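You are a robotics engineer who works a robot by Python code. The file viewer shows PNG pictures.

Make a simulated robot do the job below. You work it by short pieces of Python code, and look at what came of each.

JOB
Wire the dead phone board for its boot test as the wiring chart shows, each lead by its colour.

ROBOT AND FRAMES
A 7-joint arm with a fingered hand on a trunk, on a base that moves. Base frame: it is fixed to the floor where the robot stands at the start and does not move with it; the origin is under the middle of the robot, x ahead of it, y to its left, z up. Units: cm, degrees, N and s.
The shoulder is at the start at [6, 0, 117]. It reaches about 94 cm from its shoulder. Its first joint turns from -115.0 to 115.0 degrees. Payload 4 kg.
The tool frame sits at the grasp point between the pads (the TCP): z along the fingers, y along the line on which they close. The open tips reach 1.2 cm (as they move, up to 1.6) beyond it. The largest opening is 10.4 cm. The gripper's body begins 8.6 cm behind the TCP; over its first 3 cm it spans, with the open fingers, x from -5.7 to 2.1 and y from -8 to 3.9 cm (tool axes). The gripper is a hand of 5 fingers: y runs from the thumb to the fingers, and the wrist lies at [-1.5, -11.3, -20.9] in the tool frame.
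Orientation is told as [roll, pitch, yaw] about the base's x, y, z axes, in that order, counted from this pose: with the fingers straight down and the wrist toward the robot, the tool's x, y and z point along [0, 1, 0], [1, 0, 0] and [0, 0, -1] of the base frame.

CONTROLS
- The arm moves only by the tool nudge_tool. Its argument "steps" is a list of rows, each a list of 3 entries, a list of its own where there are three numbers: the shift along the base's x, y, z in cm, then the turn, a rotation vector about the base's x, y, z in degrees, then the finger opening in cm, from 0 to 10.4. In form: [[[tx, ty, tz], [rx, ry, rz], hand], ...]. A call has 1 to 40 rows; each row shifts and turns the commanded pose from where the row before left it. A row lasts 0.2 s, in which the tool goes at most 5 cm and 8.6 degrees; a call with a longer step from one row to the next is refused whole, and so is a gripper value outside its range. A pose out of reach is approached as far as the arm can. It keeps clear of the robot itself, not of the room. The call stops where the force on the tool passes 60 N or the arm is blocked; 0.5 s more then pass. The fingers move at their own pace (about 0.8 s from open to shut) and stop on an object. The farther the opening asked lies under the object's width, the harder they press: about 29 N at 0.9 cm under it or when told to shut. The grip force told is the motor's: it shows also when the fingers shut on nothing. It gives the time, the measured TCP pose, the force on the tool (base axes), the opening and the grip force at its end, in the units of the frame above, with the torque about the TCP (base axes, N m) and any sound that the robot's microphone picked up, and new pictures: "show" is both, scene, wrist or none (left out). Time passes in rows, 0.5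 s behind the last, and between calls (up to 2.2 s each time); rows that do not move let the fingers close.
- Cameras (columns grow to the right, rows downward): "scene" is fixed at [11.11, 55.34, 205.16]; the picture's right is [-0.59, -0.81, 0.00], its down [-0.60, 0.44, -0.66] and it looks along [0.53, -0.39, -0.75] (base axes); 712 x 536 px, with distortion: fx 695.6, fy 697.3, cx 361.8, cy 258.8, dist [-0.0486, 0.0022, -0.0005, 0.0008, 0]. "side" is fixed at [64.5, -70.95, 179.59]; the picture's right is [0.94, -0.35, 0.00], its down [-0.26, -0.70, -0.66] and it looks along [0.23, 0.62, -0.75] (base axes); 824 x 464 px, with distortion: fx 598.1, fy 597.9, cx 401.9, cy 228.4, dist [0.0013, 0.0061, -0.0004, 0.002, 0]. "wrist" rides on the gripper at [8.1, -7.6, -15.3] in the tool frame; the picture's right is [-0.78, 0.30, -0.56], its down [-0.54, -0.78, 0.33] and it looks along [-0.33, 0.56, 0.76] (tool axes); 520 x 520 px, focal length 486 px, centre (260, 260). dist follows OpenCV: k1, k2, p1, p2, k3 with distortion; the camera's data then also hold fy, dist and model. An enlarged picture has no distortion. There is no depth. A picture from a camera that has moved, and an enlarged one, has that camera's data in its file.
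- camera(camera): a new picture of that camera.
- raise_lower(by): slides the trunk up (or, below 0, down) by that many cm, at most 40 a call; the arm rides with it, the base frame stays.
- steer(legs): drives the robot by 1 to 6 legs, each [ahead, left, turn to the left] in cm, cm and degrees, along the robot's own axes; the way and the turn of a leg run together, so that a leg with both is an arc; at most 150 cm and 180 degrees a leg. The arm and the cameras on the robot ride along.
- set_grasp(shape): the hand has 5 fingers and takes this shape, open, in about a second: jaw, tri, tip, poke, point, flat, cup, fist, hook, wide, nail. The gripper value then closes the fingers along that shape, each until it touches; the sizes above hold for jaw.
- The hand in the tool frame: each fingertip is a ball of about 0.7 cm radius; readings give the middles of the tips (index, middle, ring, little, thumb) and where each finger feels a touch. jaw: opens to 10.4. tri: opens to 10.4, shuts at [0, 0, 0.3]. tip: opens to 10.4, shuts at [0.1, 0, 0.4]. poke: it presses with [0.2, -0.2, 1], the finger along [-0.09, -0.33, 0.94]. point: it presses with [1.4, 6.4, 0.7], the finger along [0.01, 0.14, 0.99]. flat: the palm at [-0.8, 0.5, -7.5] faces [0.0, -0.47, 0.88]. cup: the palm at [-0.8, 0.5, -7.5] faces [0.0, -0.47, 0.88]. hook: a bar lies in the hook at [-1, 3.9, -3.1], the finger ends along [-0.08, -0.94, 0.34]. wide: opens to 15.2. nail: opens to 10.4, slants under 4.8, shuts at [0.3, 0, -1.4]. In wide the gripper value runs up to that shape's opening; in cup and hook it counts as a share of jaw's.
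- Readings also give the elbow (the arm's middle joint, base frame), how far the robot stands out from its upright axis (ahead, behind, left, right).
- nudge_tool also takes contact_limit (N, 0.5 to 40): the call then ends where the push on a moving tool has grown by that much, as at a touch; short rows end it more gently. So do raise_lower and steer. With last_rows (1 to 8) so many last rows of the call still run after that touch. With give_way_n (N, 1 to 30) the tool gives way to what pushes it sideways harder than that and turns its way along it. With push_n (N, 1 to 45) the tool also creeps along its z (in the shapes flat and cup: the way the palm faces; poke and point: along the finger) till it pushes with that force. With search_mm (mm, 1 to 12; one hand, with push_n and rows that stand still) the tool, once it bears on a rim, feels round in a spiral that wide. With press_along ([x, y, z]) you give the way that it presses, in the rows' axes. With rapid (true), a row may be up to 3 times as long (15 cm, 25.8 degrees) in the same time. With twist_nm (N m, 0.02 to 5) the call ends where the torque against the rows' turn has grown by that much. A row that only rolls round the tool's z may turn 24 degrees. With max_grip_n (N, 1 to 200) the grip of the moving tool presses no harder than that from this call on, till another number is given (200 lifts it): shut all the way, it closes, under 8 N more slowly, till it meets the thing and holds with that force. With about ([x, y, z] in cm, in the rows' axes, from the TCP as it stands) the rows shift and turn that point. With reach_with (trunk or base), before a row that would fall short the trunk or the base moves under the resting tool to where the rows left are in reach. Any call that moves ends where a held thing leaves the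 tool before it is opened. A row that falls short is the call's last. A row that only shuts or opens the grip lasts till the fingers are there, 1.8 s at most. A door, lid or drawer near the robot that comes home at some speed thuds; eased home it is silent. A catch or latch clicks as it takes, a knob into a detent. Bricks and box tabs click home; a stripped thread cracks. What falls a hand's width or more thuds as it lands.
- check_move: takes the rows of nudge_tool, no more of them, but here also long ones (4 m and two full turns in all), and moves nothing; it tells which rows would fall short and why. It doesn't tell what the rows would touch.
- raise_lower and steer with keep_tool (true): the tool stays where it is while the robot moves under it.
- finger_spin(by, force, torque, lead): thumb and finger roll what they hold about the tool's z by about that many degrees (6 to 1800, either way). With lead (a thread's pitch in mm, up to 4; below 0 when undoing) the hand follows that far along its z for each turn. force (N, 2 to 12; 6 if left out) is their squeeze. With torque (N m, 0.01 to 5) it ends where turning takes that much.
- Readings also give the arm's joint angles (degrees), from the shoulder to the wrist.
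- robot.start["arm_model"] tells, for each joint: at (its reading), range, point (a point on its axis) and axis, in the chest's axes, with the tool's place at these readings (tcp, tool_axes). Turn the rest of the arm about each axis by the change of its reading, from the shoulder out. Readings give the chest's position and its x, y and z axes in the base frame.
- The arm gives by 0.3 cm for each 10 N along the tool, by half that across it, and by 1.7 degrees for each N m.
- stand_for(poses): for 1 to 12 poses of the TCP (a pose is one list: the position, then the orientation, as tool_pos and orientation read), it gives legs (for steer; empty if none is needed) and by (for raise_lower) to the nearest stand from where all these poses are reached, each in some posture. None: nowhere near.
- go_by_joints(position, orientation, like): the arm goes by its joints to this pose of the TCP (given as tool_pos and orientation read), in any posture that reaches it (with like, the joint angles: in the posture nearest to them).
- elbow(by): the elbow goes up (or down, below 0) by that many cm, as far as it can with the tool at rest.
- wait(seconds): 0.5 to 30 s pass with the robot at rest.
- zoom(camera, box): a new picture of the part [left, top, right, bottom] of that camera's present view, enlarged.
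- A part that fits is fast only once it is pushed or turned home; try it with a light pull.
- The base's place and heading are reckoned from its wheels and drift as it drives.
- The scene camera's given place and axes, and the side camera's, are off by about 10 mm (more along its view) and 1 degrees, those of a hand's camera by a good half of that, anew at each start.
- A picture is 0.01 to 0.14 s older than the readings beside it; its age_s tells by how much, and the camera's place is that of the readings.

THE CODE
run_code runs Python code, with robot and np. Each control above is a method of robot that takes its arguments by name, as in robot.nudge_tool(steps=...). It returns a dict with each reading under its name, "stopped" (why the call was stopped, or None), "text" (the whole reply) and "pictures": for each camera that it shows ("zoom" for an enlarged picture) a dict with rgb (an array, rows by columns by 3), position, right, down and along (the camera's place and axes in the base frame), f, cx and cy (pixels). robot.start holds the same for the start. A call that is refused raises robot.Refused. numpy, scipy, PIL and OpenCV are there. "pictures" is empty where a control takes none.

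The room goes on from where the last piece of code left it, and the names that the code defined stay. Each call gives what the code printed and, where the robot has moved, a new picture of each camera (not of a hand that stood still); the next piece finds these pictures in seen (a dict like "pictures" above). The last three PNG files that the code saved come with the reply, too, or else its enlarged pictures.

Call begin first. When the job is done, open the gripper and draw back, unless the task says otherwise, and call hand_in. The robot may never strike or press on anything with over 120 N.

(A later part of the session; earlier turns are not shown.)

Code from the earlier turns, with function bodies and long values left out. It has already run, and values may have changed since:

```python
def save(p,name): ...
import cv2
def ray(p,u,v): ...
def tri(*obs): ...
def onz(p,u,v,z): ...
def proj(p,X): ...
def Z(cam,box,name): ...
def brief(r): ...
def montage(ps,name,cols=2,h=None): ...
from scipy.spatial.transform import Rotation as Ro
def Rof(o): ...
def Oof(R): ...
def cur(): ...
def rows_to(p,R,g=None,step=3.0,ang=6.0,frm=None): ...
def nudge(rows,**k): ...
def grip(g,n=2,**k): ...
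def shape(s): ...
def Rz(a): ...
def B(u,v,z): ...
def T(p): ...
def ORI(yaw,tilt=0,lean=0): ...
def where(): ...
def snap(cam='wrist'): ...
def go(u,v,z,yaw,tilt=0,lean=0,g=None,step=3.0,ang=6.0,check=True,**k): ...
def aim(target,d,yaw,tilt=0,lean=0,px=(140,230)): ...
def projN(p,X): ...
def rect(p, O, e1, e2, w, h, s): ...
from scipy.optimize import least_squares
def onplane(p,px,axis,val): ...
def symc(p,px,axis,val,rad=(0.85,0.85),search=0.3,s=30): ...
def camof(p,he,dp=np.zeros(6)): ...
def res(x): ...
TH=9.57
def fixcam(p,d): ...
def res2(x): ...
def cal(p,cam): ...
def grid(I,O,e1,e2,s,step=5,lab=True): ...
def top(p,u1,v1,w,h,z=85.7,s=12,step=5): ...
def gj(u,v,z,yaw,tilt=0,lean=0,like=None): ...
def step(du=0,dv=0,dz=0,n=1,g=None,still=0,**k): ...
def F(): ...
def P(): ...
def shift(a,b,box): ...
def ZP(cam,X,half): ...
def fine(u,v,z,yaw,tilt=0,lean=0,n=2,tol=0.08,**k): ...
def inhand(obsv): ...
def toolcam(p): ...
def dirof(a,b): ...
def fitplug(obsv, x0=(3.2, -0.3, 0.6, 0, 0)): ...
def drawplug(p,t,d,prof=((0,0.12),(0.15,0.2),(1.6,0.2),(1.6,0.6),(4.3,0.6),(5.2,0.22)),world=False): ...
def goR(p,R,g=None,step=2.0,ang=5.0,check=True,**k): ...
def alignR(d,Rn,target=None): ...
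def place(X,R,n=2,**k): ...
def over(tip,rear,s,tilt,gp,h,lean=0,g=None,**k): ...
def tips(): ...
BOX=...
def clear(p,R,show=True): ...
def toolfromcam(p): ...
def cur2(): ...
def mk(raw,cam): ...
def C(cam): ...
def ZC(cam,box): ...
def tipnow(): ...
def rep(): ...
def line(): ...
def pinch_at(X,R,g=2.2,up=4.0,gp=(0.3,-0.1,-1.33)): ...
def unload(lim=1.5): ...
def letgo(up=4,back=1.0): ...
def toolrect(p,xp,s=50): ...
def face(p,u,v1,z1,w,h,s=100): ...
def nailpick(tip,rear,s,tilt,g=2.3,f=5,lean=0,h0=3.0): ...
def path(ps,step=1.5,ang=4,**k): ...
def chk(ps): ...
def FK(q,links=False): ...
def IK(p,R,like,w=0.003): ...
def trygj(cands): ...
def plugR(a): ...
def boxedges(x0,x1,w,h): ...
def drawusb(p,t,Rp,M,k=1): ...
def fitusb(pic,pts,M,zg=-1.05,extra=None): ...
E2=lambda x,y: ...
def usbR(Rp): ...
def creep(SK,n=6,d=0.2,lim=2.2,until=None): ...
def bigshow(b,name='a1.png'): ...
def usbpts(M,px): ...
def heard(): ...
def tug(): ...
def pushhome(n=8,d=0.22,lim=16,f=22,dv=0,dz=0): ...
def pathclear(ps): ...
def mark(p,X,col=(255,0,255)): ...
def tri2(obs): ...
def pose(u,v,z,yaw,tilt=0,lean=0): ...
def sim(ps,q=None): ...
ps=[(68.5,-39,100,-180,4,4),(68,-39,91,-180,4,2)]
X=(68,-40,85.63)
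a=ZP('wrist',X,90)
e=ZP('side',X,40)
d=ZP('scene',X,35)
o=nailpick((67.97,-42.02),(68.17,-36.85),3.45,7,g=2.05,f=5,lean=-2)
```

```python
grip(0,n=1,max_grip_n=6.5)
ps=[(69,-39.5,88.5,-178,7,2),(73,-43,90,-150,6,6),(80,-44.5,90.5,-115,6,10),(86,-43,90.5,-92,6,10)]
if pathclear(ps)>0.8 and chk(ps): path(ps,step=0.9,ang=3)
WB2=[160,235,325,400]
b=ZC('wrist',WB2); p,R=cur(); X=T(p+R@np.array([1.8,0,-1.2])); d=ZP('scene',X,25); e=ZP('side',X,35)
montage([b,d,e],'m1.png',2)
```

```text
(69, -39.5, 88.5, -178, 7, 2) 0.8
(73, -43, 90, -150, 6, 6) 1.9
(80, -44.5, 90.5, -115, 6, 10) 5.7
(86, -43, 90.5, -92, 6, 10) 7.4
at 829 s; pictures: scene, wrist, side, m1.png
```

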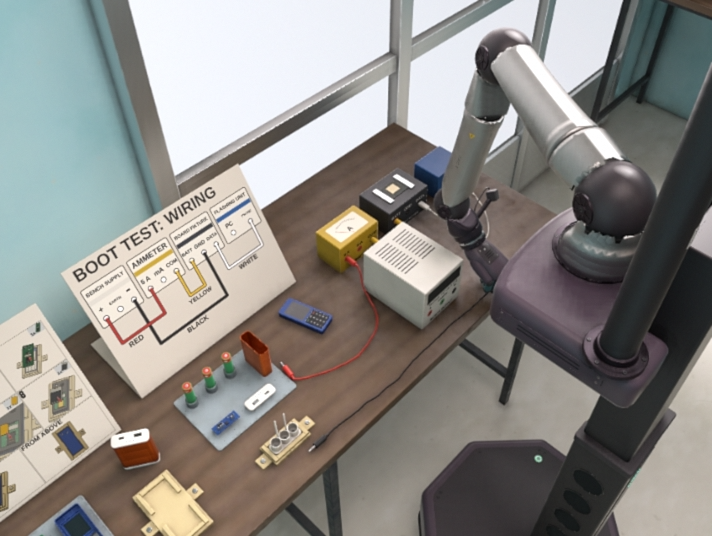

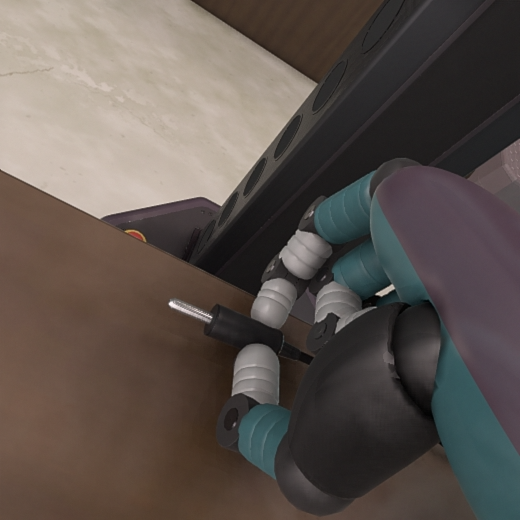

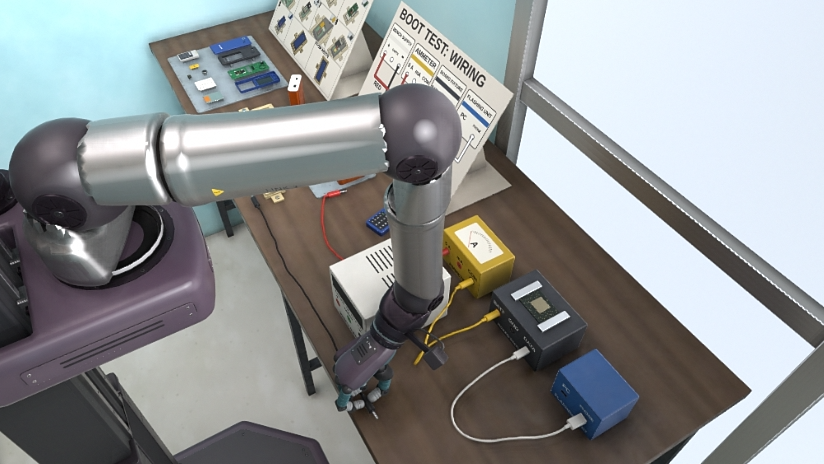

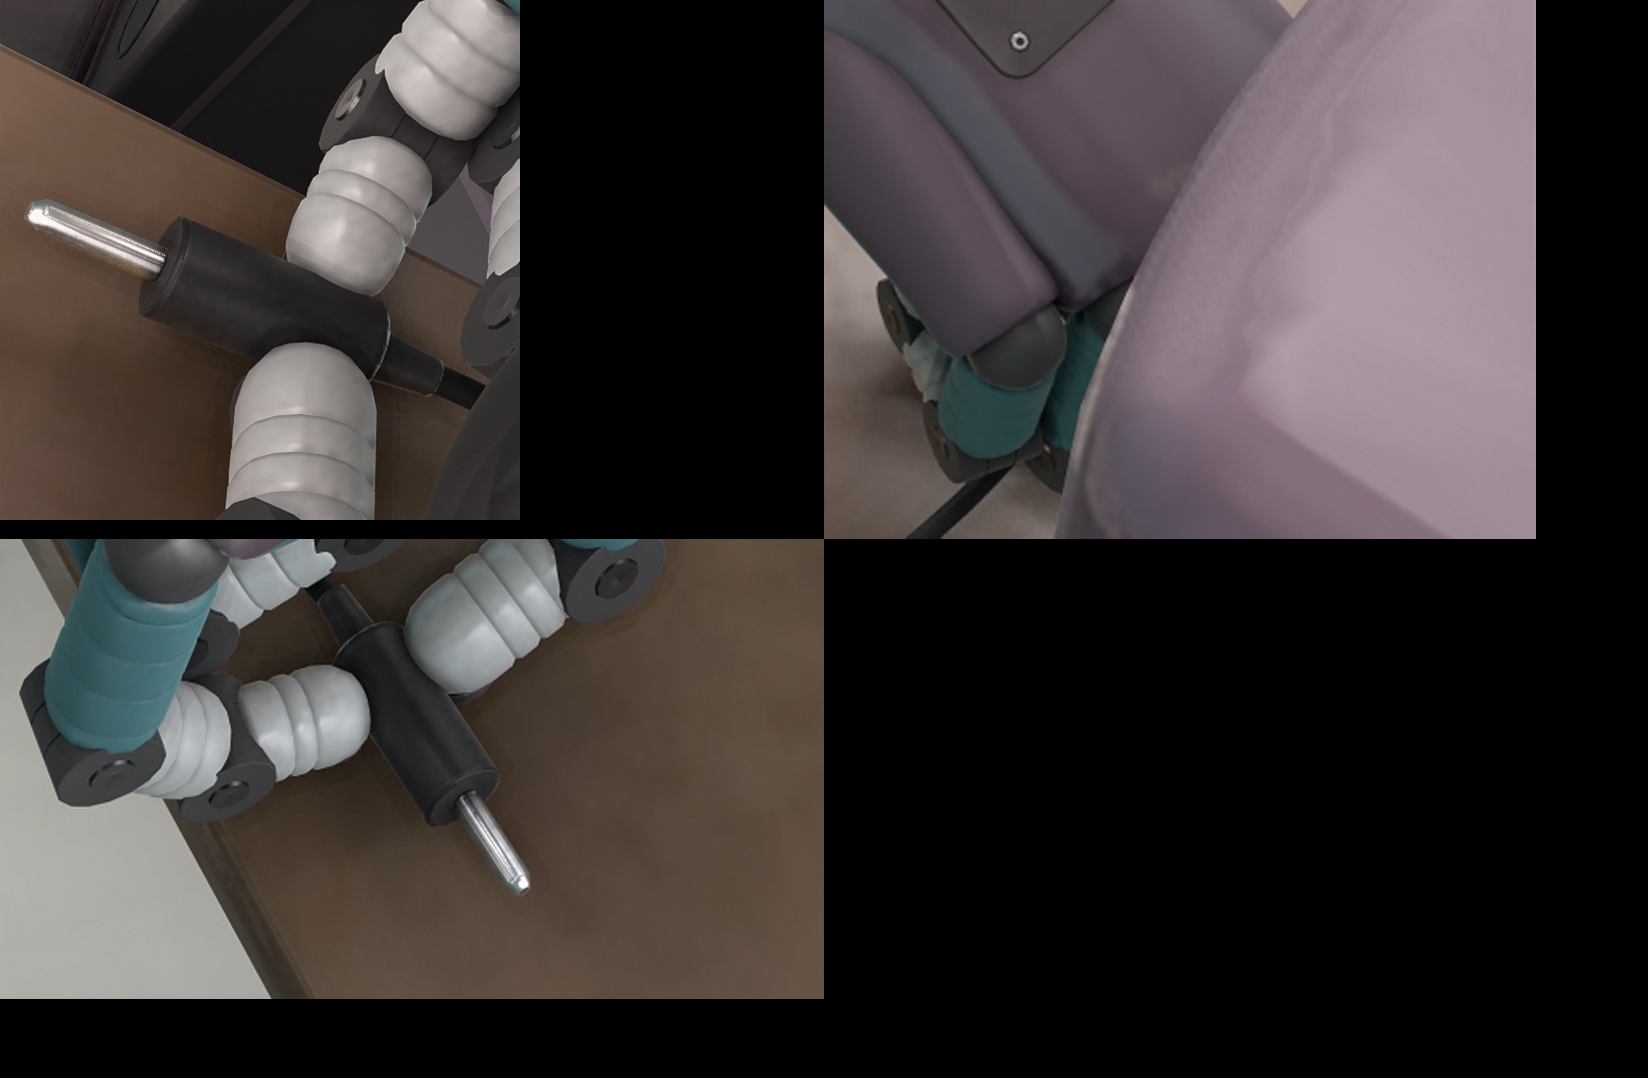

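```python
pt,pd=fitplug([(b,True,[(0,(27,213)),(1.6,(160,261)),(5.2,(438,379))]),(e,False,[(0,(523,350)),(1.6,(465,258)),(5.2,(329,53))])],x0=(3.8,-0.1,-1.0,0,0))
print(pt-pd*(pt[0]-0.3)/pd[0])
if chk(ps): path(ps,step=0.9,ang=3)
b=ZC('wrist',WB2); p,R=cur(); X=T(p+R@np.array([1.8,0,-1.2])); d=ZP('scene',X,25); e=ZP('side',X,35)
montage([drawplug(x,pt,pd) for x in (b,d,e)],'m1.png',2)
```

```text
tip [ 3.9  -0.63 -0.91] dir [ 0.987 -0.1    0.129] ang [-5.8  7.4] off [ 0.    0.   -0.02  0.02] res 1.7
[ 0.3        -0.25939098 -1.38388551]
[(69, -39.5, 88.5, -178, 7, 2), (73, -43, 90, -150, 6, 6), (80, -44.5, 90.5, -115, 6, 10), (86, -43, 90.5, -92, 6, 10)] 17 every row is in reach
uvz [ 86.08 -42.98  90.63] yaw -90.9 tilt 5.9 yz -0.174 F [-0.1  0.1  0.1] gap 0.53 gf 6.4 stop None J [12.3, 72.8, -5.1, 97.3, 86.2, -20.3, -8.0]
  gap 0.53 gf 6.4 tips [0.35, 0.91, -1.31] [-0.85, -0.24, -5.87] [0.35, -1.32, -1.57] touch [[0.32, 0.45, -1.17], None, None, None, [0.3, -0.67, -1.37]]
at 838 s; pictures: scene, wrist, side, m1.png
```

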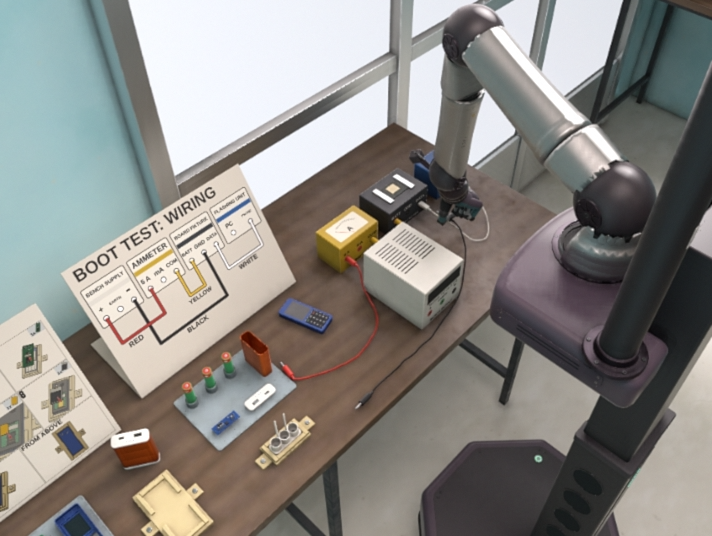

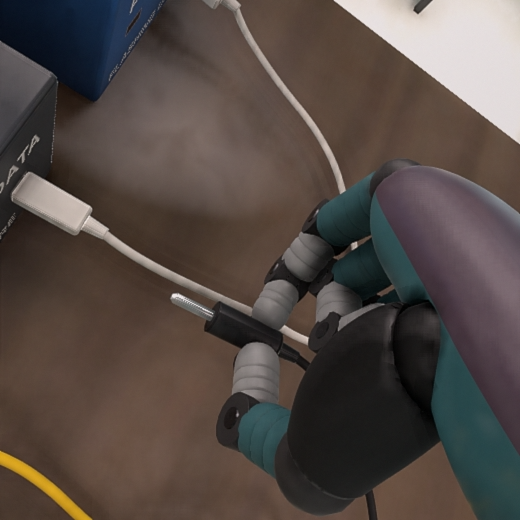

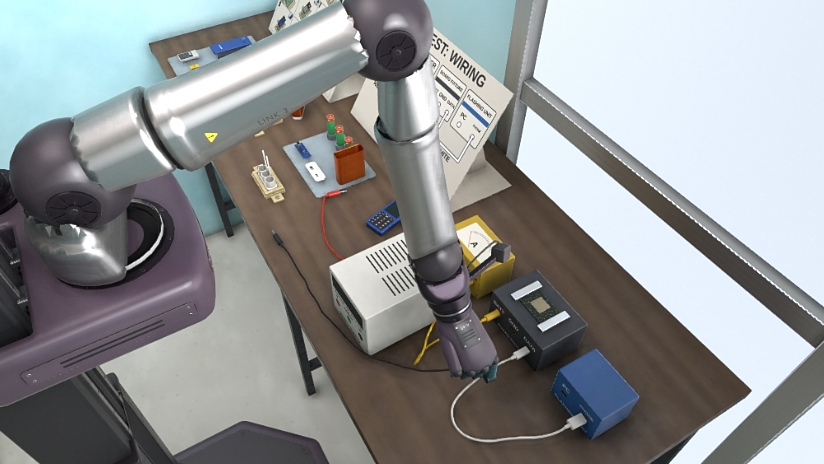

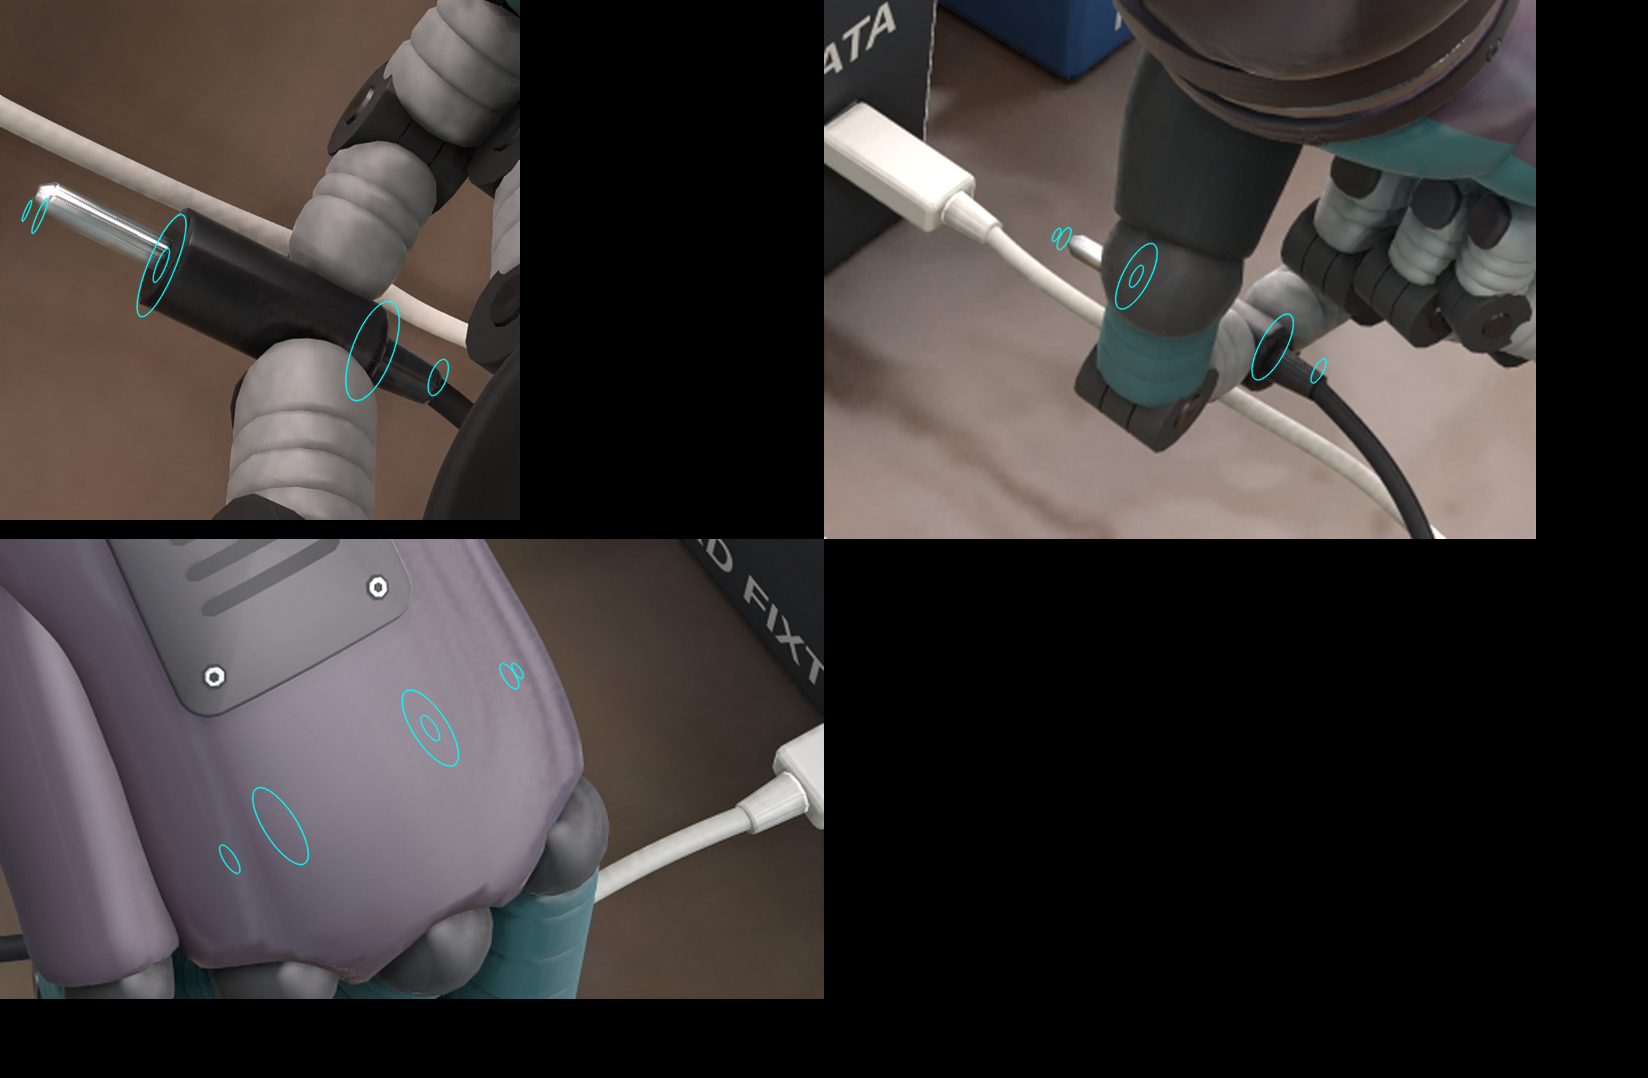

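```python
SK=np.array([96.42,-40.35,88.77])
pd=dirof(-2,6); pt=np.array([3.85,-0.38,-1.0]); print(pd)
R=alignR(pd,ORI(-90,5,10))
r=goR(B(*(SK+[-5.5,0,0.3]))-R@pt,R,step=1,ang=3); where()
b=ZC('wrist',WB2); w=ZP('wrist',SK,70); p,R=cur(); X=T(p+R@np.array([3.8,0,-1.2])); d=ZP('scene',X,30)
I=np.asarray(w['rgb']).copy(); q=projN(w,B(*SK))[0]; cv2.drawMarker(I,(int(q[0]),int(q[1])),(255,0,255),cv2.MARKER_CROSS,15,1)
J=drawplug(d,pt,pd); q=projN(d,B(*SK))[0]; cv2.drawMarker(J,(int(q[0]),int(q[1])),(255,0,255),cv2.MARKER_CROSS,15,1)
montage([drawplug(b,pt,pd),J,I],'m1.png',2)
```

```text
[ 0.15617376 -0.31234752  0.93704257]
STOP stopped in row 17: the arm was blocked (hand on something outside); the commanded pose is now the measured one
uvz [ 89.44 -41.81  89.14] yaw -103.2 tilt 44.7 yz -0.249 F [-0.4 -0.8  0.8] gap 0.58 gf 6.5 stop stopped in row 17: the arm was blocked (hand on something outside); the commanded pose is now the measured one J [24.5, 86.5, 11.1, 100.1, 32.6, -58.4, 66.1]
at 843 s; hardest press of base, trunk or arm so far: 78 N; pictures: scene, wrist, side, m1.png
```

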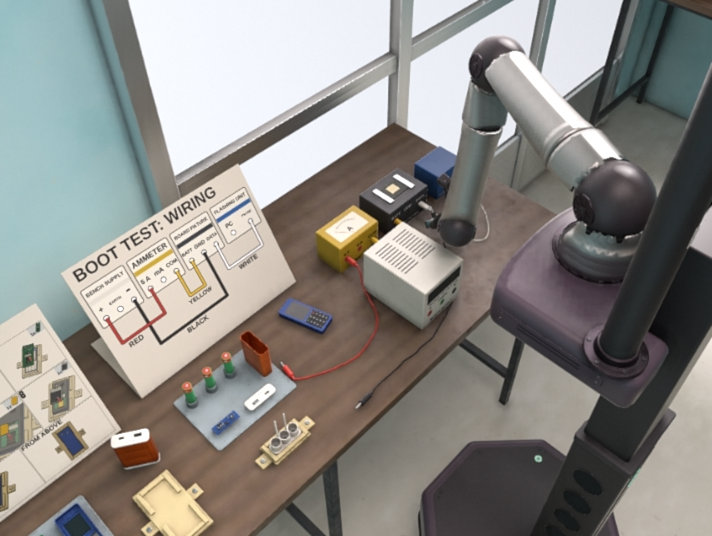

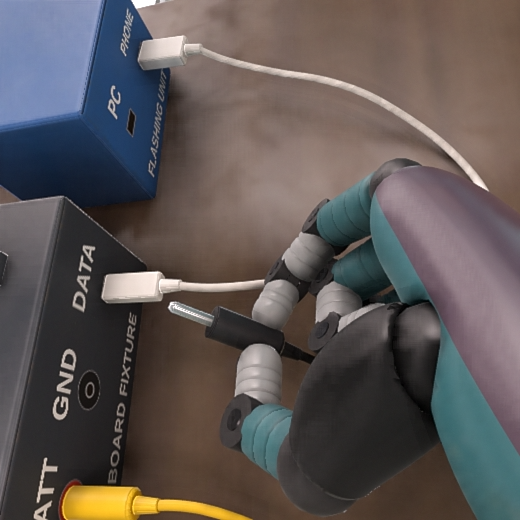

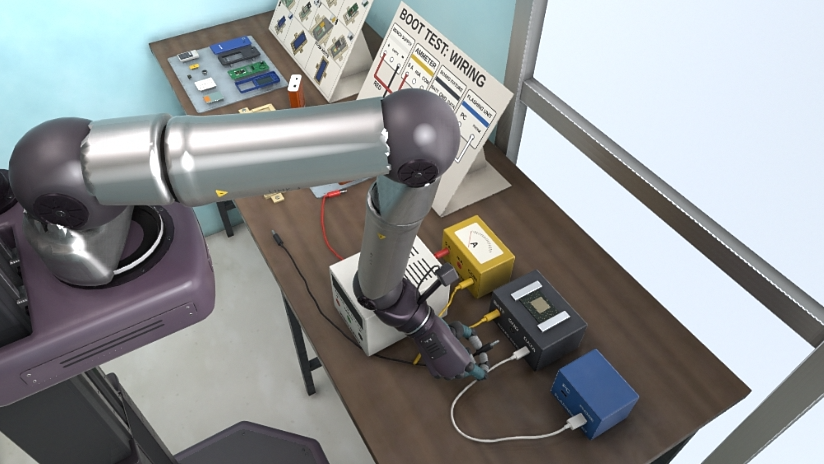

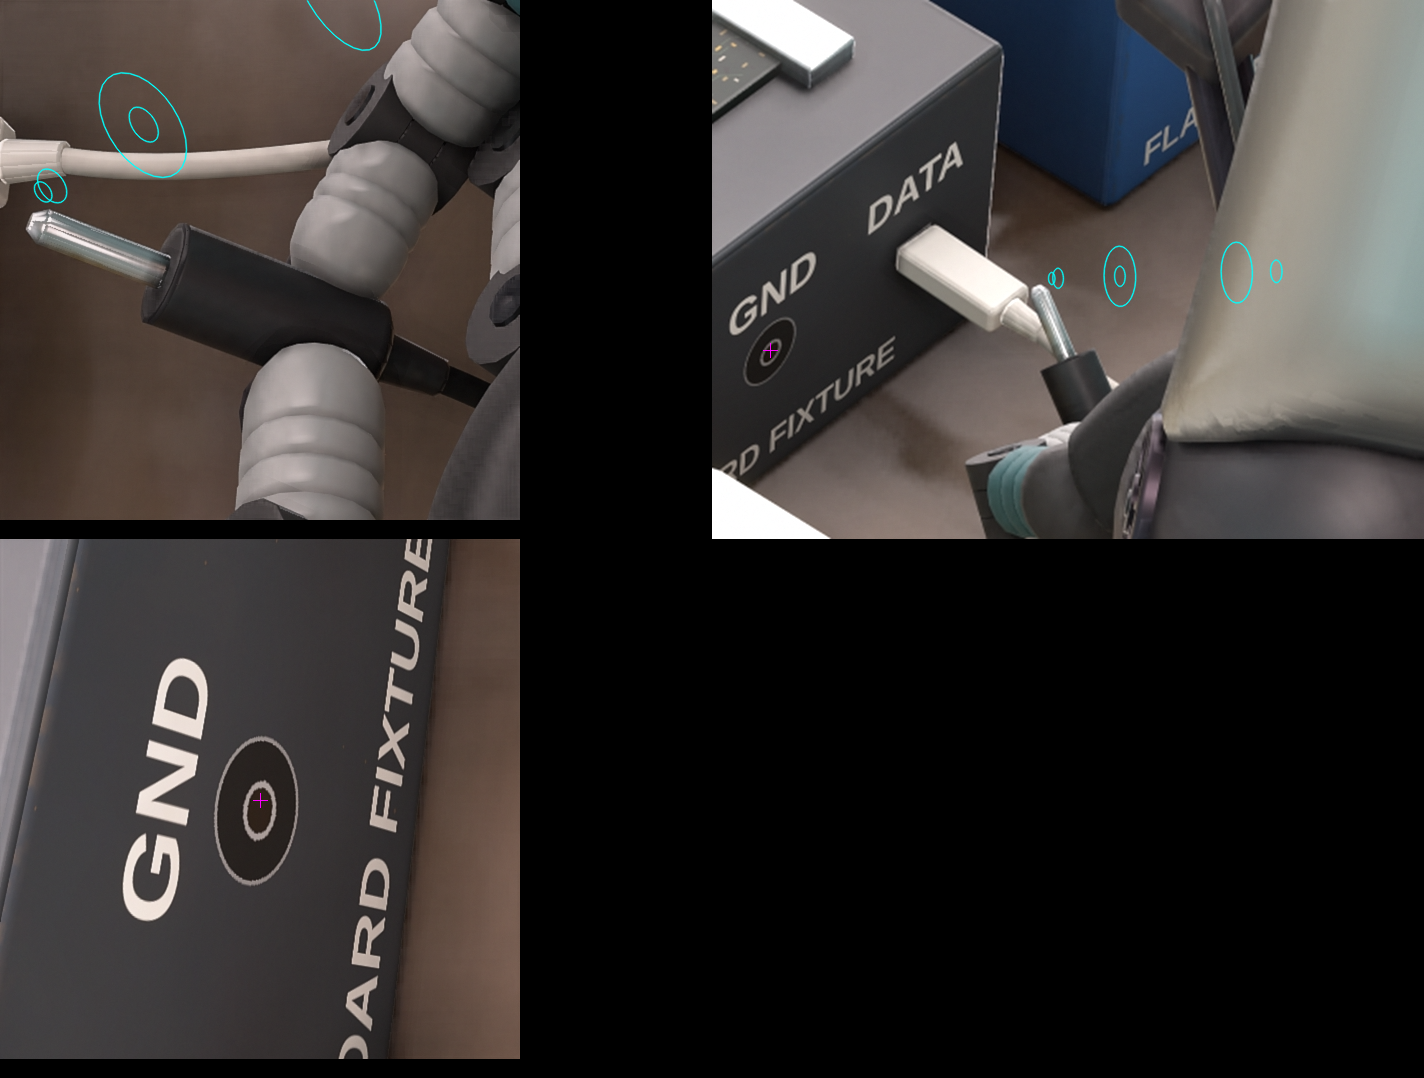

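```python
p,R=cur(); clear(p,R)
r=step(dz=3,n=4,contact_limit=6); where(); clear(*cur())
ps=[(88,-43,92,-92,6,10)]
if pathclear(ps)>0 and chk(ps): path(ps,step=1,ang=3)
_goR=goR
def goR(p,R,g=None,step=2.0,ang=5.0,check=True,minclear=-0.05,maxang=30,**k):
    p0,R0_=cur(); rv=Ro.from_matrix(R@R0_.T).as_rotvec()
    if np.degrees(np.linalg.norm(rv))>maxang: print('GUARD: turn',np.degrees(np.linalg.norm(rv))); return None
    c=min(clear(p0+(p-p0)*s,Ro.from_rotvec(rv*s).as_matrix()@R0_,False) for s in np.linspace(0.1,1,10))
    if c<minclear: print('GUARD: clearance',c); clear(p,R); return None
    return _goR(p,R,g=g,step=step,ang=ang,check=check,**k)
a=ZP('scene',(82,-24,90),70); e=ZP('side',(84,-26,90),90)
montage([top(a,96,-12,28,32,z=97.45,s=24,step=2),top(e,96,-12,28,32,z=97.45,s=24,step=2)],'m1.png',2)
```

```text
clear {'sup': (0.4, 1), 'table': (2.2, 17)}
uvz [ 89.38 -41.92  92.16] yaw -103.3 tilt 44.7 yz -0.249 F [ 0.3  0.6 -0.7] gap 0.58 gf 6.3 stop None J [24.9, 81.6, 11.6, 104.5, 33.6, -58.1, 65.5]
clear {'sup': (2.8, 2)}
(88, -43, 92, -92, 6, 10) 2.8
[(88, -43, 92, -92, 6, 10)] 8 every row is in reach
uvz [ 87.96 -43.03  91.98] yaw -90.9 tilt 6.1 yz -0.175 F [-0.3  0.5 -0.7] gap 0.58 gf 6.5 stop None J [12.0, 71.1, -4.8, 95.3, 96.2, -20.7, -18.2]
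  gap 0.58 gf 6.5 tips [0.35, 0.97, -1.32] [-0.85, -0.24, -5.87] [0.23, -1.24, -1.53] touch [[0.29, 0.49, -1.18], None, None, None, [0.18, -0.68, -1.33]]
at 848 s; hardest press of base, trunk or arm so far: 78 N; pictures: scene, wrist, side, m1.png
```

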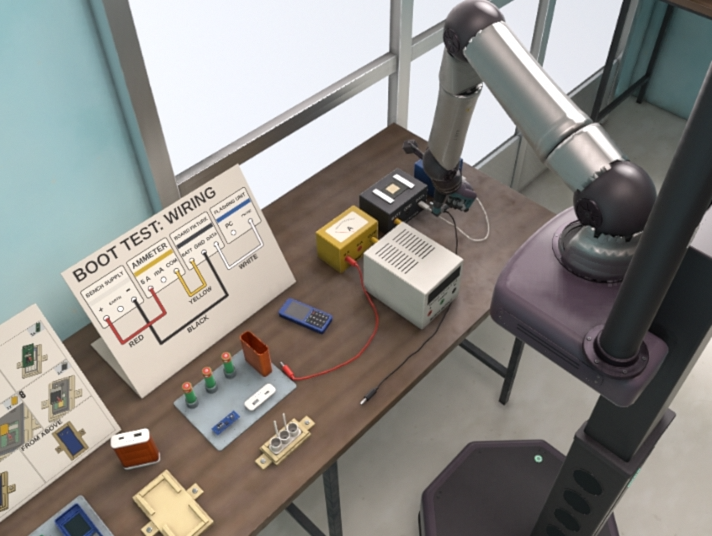

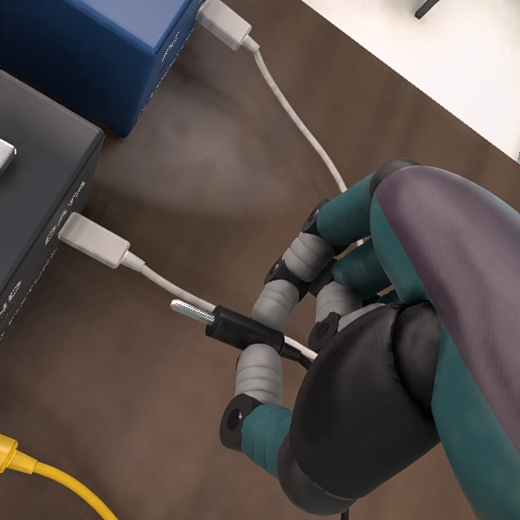

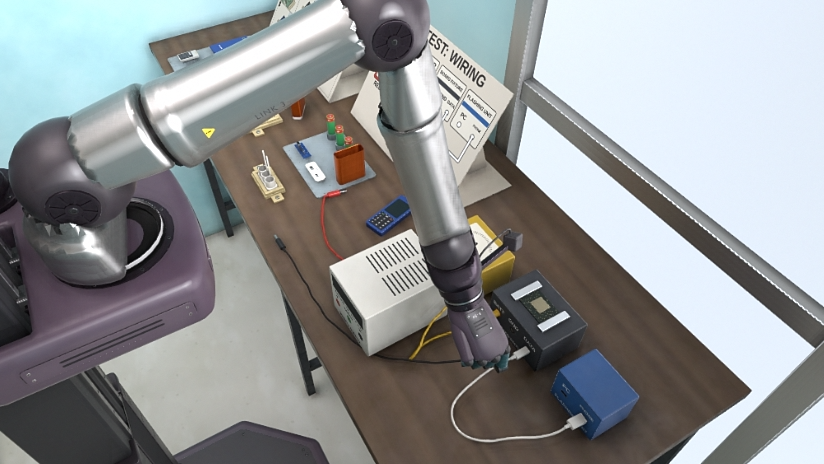

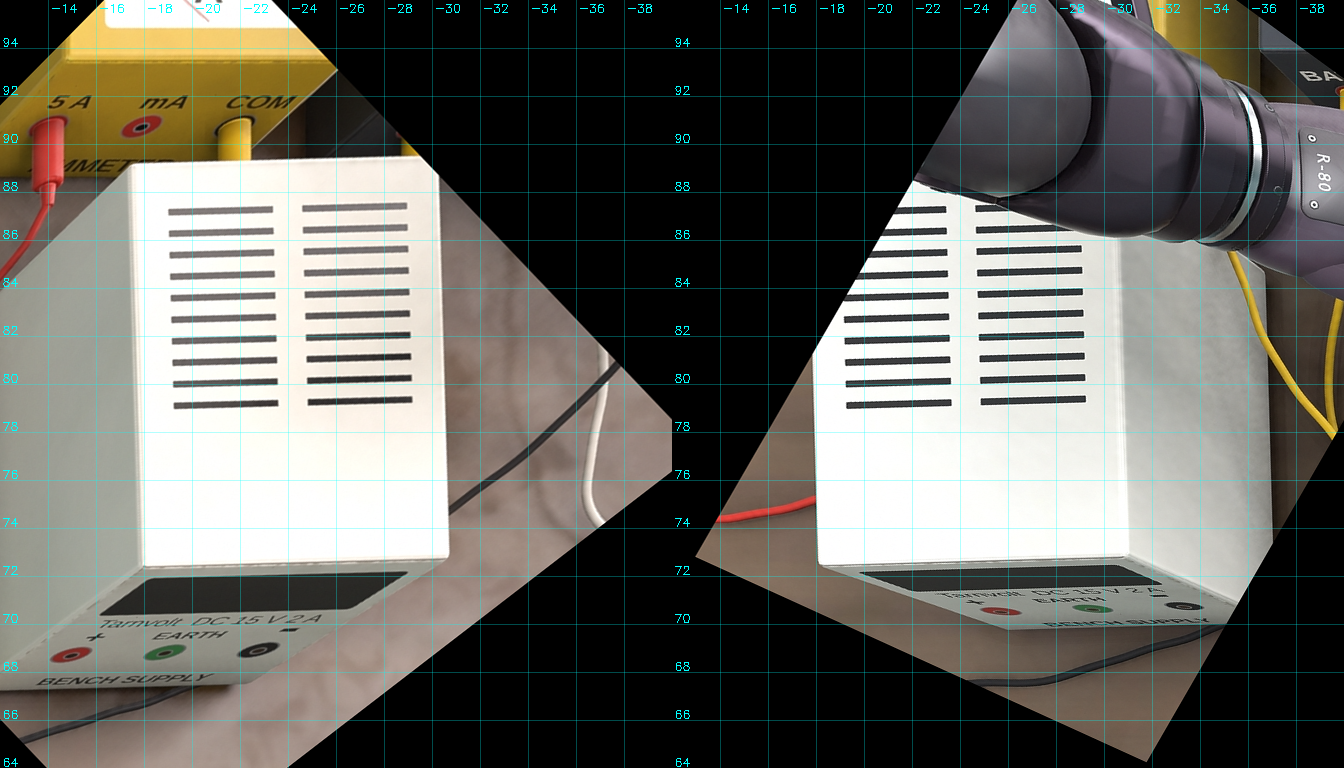

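```python
pd=np.array([1,-0.07,0.11]); pd/=np.linalg.norm(pd); pt=np.array([3.85,-0.5,-0.97])
R=alignR(pd,ORI(-90,5,10)); print((Rz(-TH)@R).round(2))
r=goR(B(*(SK+[-3.0,0,0.8]))-R@pt,R,step=1,ang=3,contact_limit=5); where(); clear(*cur())
b=ZC('wrist',WB2); p,R=cur(); X=T(p+R@np.array([2.8,0,-1.2])); d=ZP('scene',X,25)
J=drawplug(d,pt,pd); q=projN(d,B(*SK))[0]; cv2.drawMarker(J,(int(q[0]),int(q[1])),(255,0,255),cv2.MARKER_CROSS,15,1)
montage([drawplug(b,pt,pd),J,b,d],'m1.png',2)
```

```text
[[ 0.99 -0.07  0.11]
 [-0.09 -0.98  0.17]
 [ 0.1  -0.17 -0.98]]
uvz [ 89.74 -40.3   88.24] yaw -93.9 tilt 5.4 yz -0.170 F [-0.1 -0.7 -0.7] gap 0.58 gf 6.7 stop None J [11.1, 77.6, -0.5, 87.9, 102.1, -26.6, -20.2]
clear {}
at 851 s; hardest press of base, trunk or arm so far: 78 N; pictures: scene, wrist, side, m1.png
```

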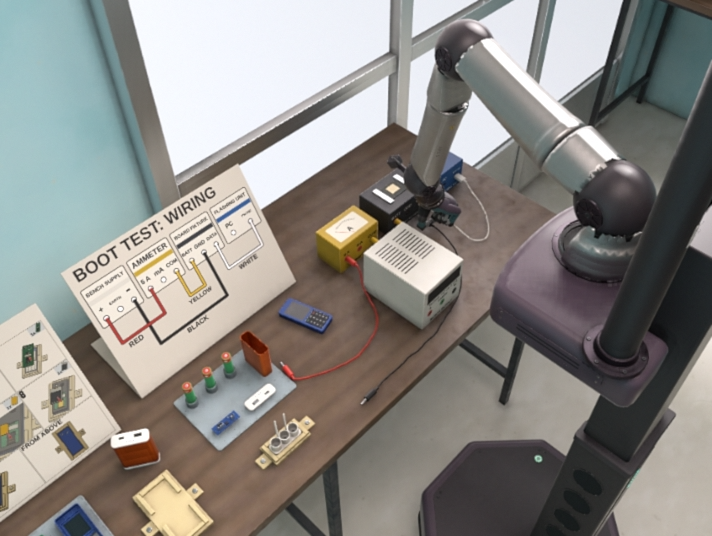

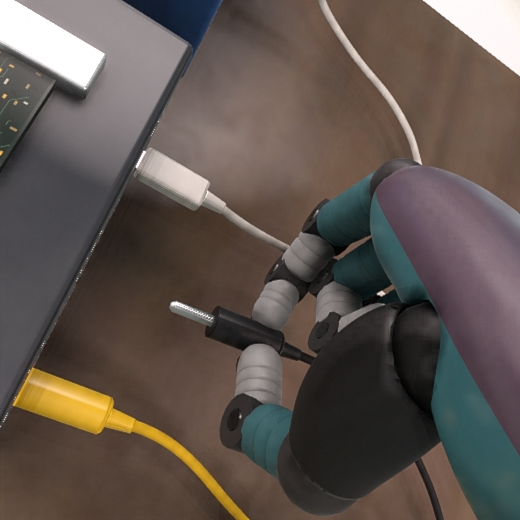

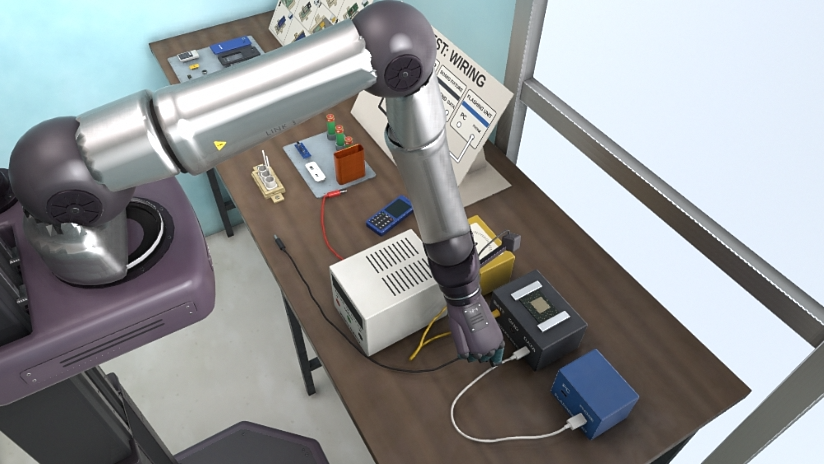

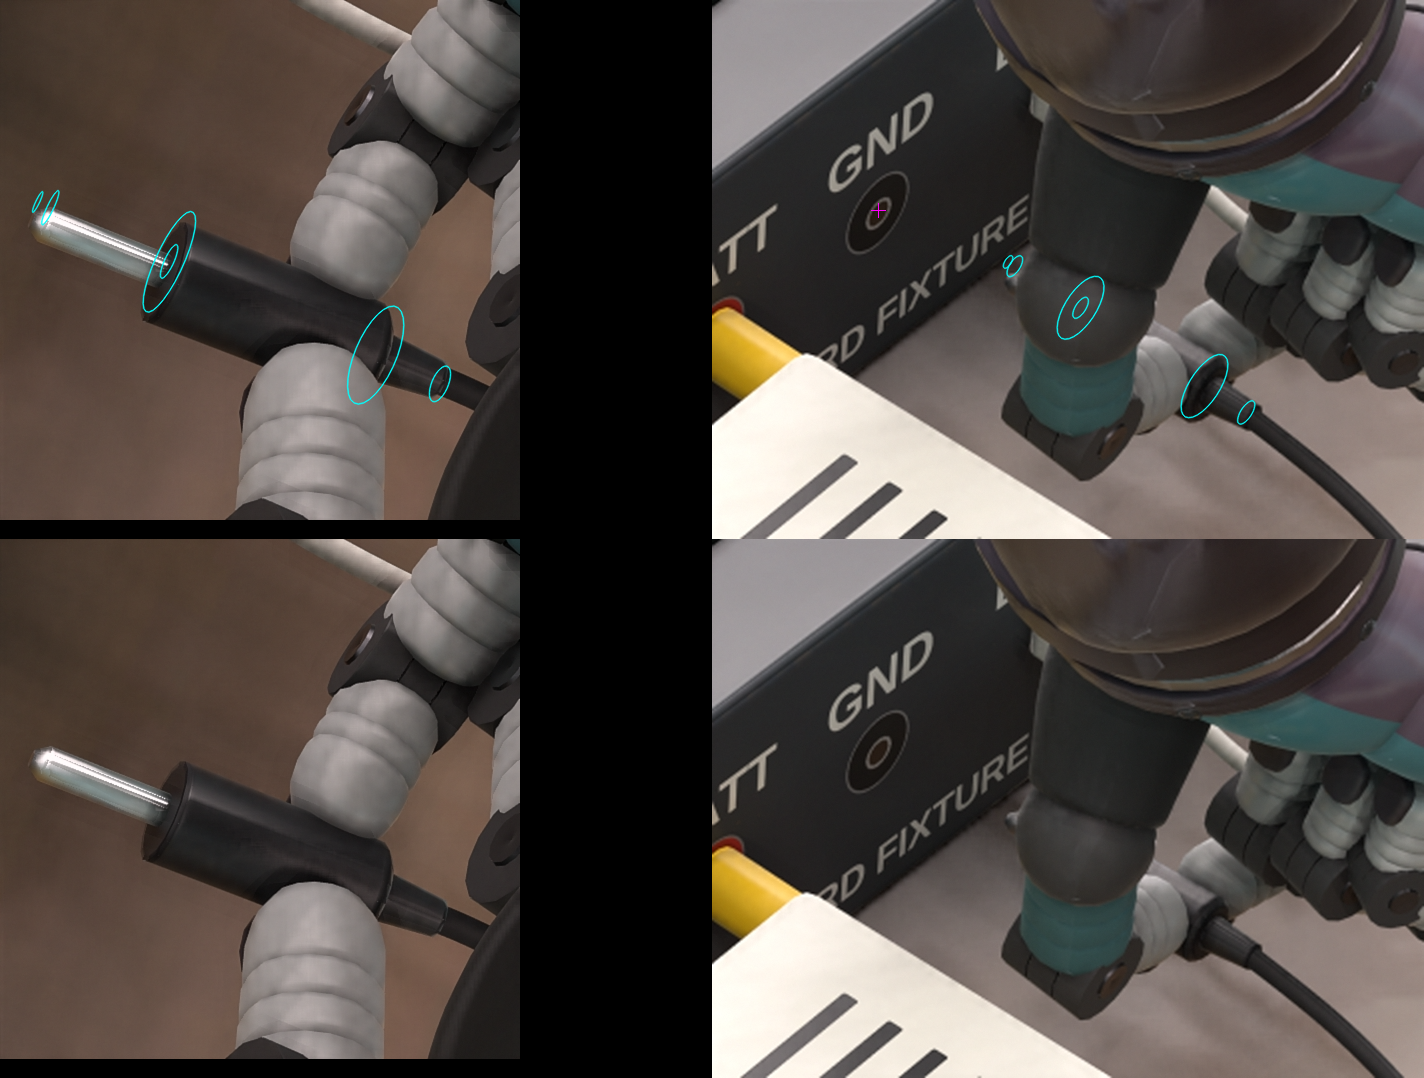

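```python
pt,pd=fitplug([(b,True,[(0,(35,223)),(1.6,(167,272)),(5.2,(441,378))]),(d,False,[(0,(296,280)),(5.2,(540,417))])],x0=(3.8,-0.5,-1.0,0,0))
print(pt-pd*(pt[0]-0.3)/pd[0])
BOX['batt']=[(93.6,96.4),(-36.6,-35.6),(88.25,89.25)]; BOX['data']=[(93.6,96.4),(-45.5,-44.15),(88.4,89.15)]
for ln in (5,10,15,20):
    R=alignR(pd,ORI(-90,5,ln)); print(ln,end=' '); clear(B(*(SK+[1.9,0,0]))-R@pt,R)
```

```text
tip [ 3.68 -0.53 -0.59] dir [ 0.984 -0.106  0.146] ang [-6.1  8.4] off [ 0.    0.   -0.02 -0.07] res 1.0
[ 0.3        -0.16769559 -1.09121598]
5 clear {'fix': (0.4, 7), 'batt': (0.1, 7), 'data': (0.1, 10)}
10 clear {'fix': (0.4, 7), 'batt': (0.4, 7), 'data': (0.0, 10)}
15 clear {'fix': (0.4, 7), 'table': (2.7, 10), 'batt': (0.7, 7), 'data': (-0.0, 11)}
20 clear {'fix': (0.4, 7), 'table': (2.5, 10), 'batt': (1.0, 7), 'data': (-0.5, 11)}
at 851 s; hardest press of base, trunk or arm so far: 78 N; pictures: none, as the robot has not moved
```

```python
def fitplug2(obsv,x0=(3.7,-0.3,-1.1,0,0),zg=-1.28,sz=0.05):
    cs=[toolcam(o[0]) for o in obsv]; nf=len(obsv)
    def rs(x):
        t=x[:3];d=dirof(*x[3:5]);r=[]
        for i,(c,o) in enumerate(zip(cs,obsv)):
            sc=c['f']/((t-c['position'])@c['along']); off=x[5+2*i:7+2*i]
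            for s,px in o[2]: r+=list(((projN(c,t-s*d)[0]-px)/sc+off)/0.03)
            r+=list(off/(0.04 if o[1] else 0.12))
        r.append(((t-d*(t[0]-0.3)/d[0])[2]-zg)/sz)
        return np.array(r)
    s=least_squares(rs,np.concatenate([x0,np.zeros(2*nf)])); t=s.x[:3];d=dirof(*s.x[3:5])
    print('tip',t.round(2),'ang',np.degrees(np.arcsin(d[1:])).round(1),'grip',(t-d*(t[0]-0.3)/d[0]).round(2),'off',s.x[5:].round(2),'res',np.abs(s.fun).max().round(1))
    return t,d
pt,pd=fitplug2([(b,True,[(0,(35,223)),(1.6,(167,272)),(5.2,(441,378))]),(d,False,[(0,(296,280)),(5.2,(540,417))])])
R=alignR(pd,ORI(-90,5,9)); clear(B(*(SK+[1.9,0,0]))-R@pt,R)
place(SK+[-0.55,0,0],R,contact_limit=4); where()
b=ZC('wrist',WB2); d=ZP('scene',SK+[-1.5,0,0],25)
J=drawplug(d,pt,pd); q=projN(d,B(*SK))[0]; cv2.drawMarker(J,(int(q[0]),int(q[1])),(255,0,255),cv2.MARKER_CROSS,15,1)
montage([drawplug(b,pt,pd),J],'m1.png',2)
```

```text
tip [ 3.73 -0.61 -0.76] ang [-6.3  8.1] grip [ 0.3  -0.23 -1.25] off [-0.01  0.    0.02  0.04] res 1.0
clear {'fix': (0.4, 7), 'table': (2.9, 10), 'batt': (0.2, 7), 'data': (0.0, 10)}
tip [ 95.87 -40.31  88.78] [ 1.    -0.002  0.006] F [ 0.2 -0.4 -0.9] gf 6.5
uvz [ 92.21 -40.25  87.49] yaw -96.4 tilt 7.4 yz -0.158 F [ 0.2 -0.4 -0.9] gap 0.54 gf 6.5 stop None J [10.4, 80.2, 0.1, 82.3, 106.2, -28.6, -21.2]
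at 853 s; hardest press of base, trunk or arm so far: 78 N; pictures: scene, wrist, side, m1.png
```

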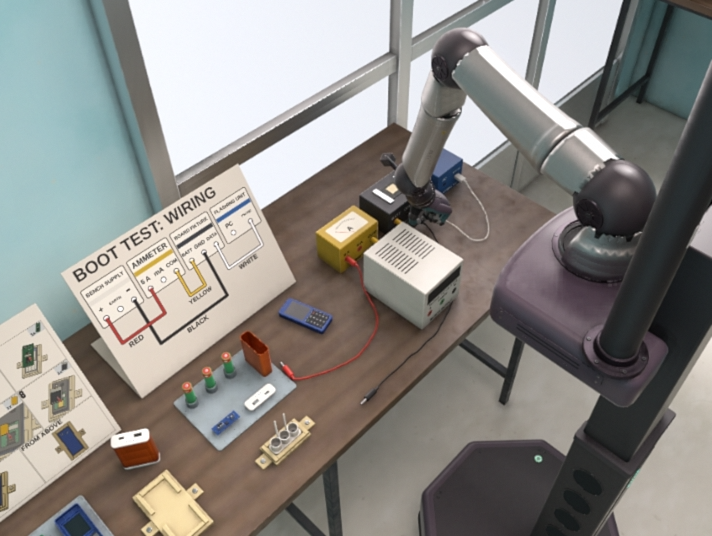

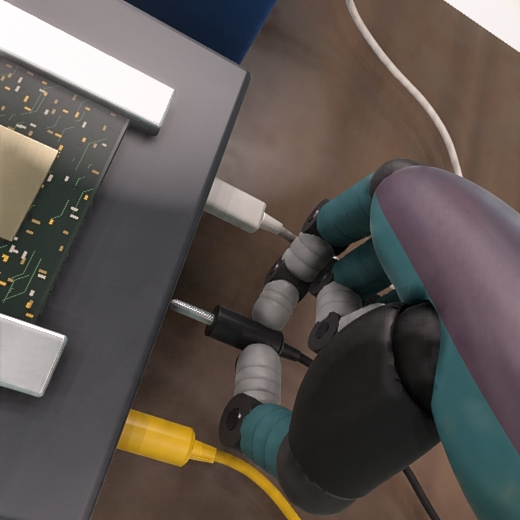

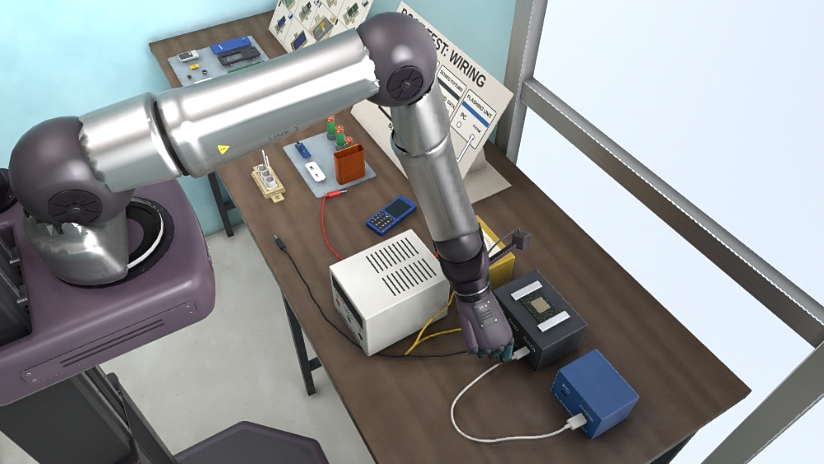

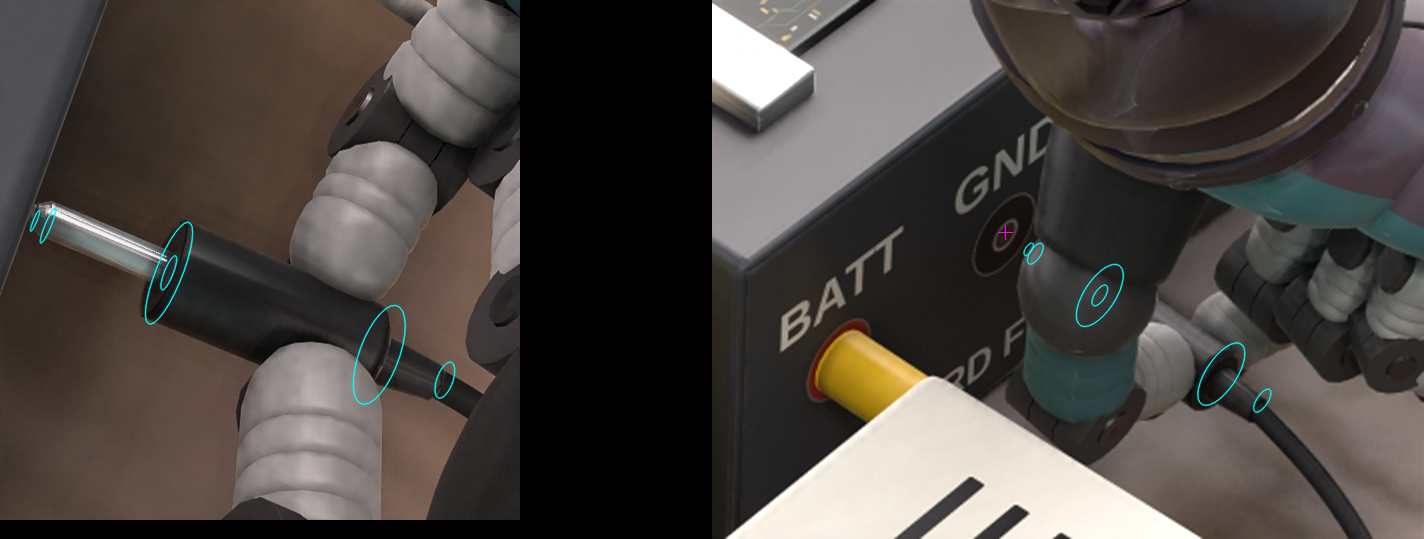

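```python
pt=pt+np.array([0.03,0.08,-0.05])
creep(SK,n=8,d=0.16,lim=2.5,until=97.2); tips(); line()
a=ZC('wrist',WB2); d=ZP('scene',SK+[-1.5,0,0],25)
montage([drawplug(a,pt,pd),drawplug(d,pt,pd)],'m2.png',2)
```

```text
tip [ 95.97 -40.27  88.72] F [ 0.4  0.8 -0.1] gf 6.8 gap 0.54 []
tip [ 96.14 -40.26  88.76] F [-0.5  0.3 -0.6] gf 7.0 gap 0.54 []
tip [ 96.38 -40.28  88.77] F [ 0.2  0.4 -0.2] gf 6.0 gap 0.54 []
tip [ 96.52 -40.31  88.76] F [-0.9 -0.2 -0.7] gf 6.7 gap 0.54 []
tip [ 96.54 -40.34  88.74] F [-1.1 -0.3  0.4] gf 7.0 gap 0.54 []
tip [ 96.84 -40.38  88.84] F [-1.8  0.4  0.3] gf 6.4 gap 0.54 []
tip [ 97.05 -40.31  88.91] F [-3.6 -0.4 -0.2] gf 6.7 gap 0.54 []
  gap 0.54 gf 6.7 tips [0.35, 0.97, -1.32] [-0.85, -0.24, -5.87] [0.13, -1.31, -1.57] touch [[0.28, 0.45, -1.21], None, None, None, [0.21, -0.76, -1.26]]
F tool [-3.5  0.8 -0.4] line through (tool) [ 0.1 -0.1 -0.9]
at 858 s; hardest press of base, trunk or arm so far: 78 N; pictures: scene, wrist, side, m2.png
```

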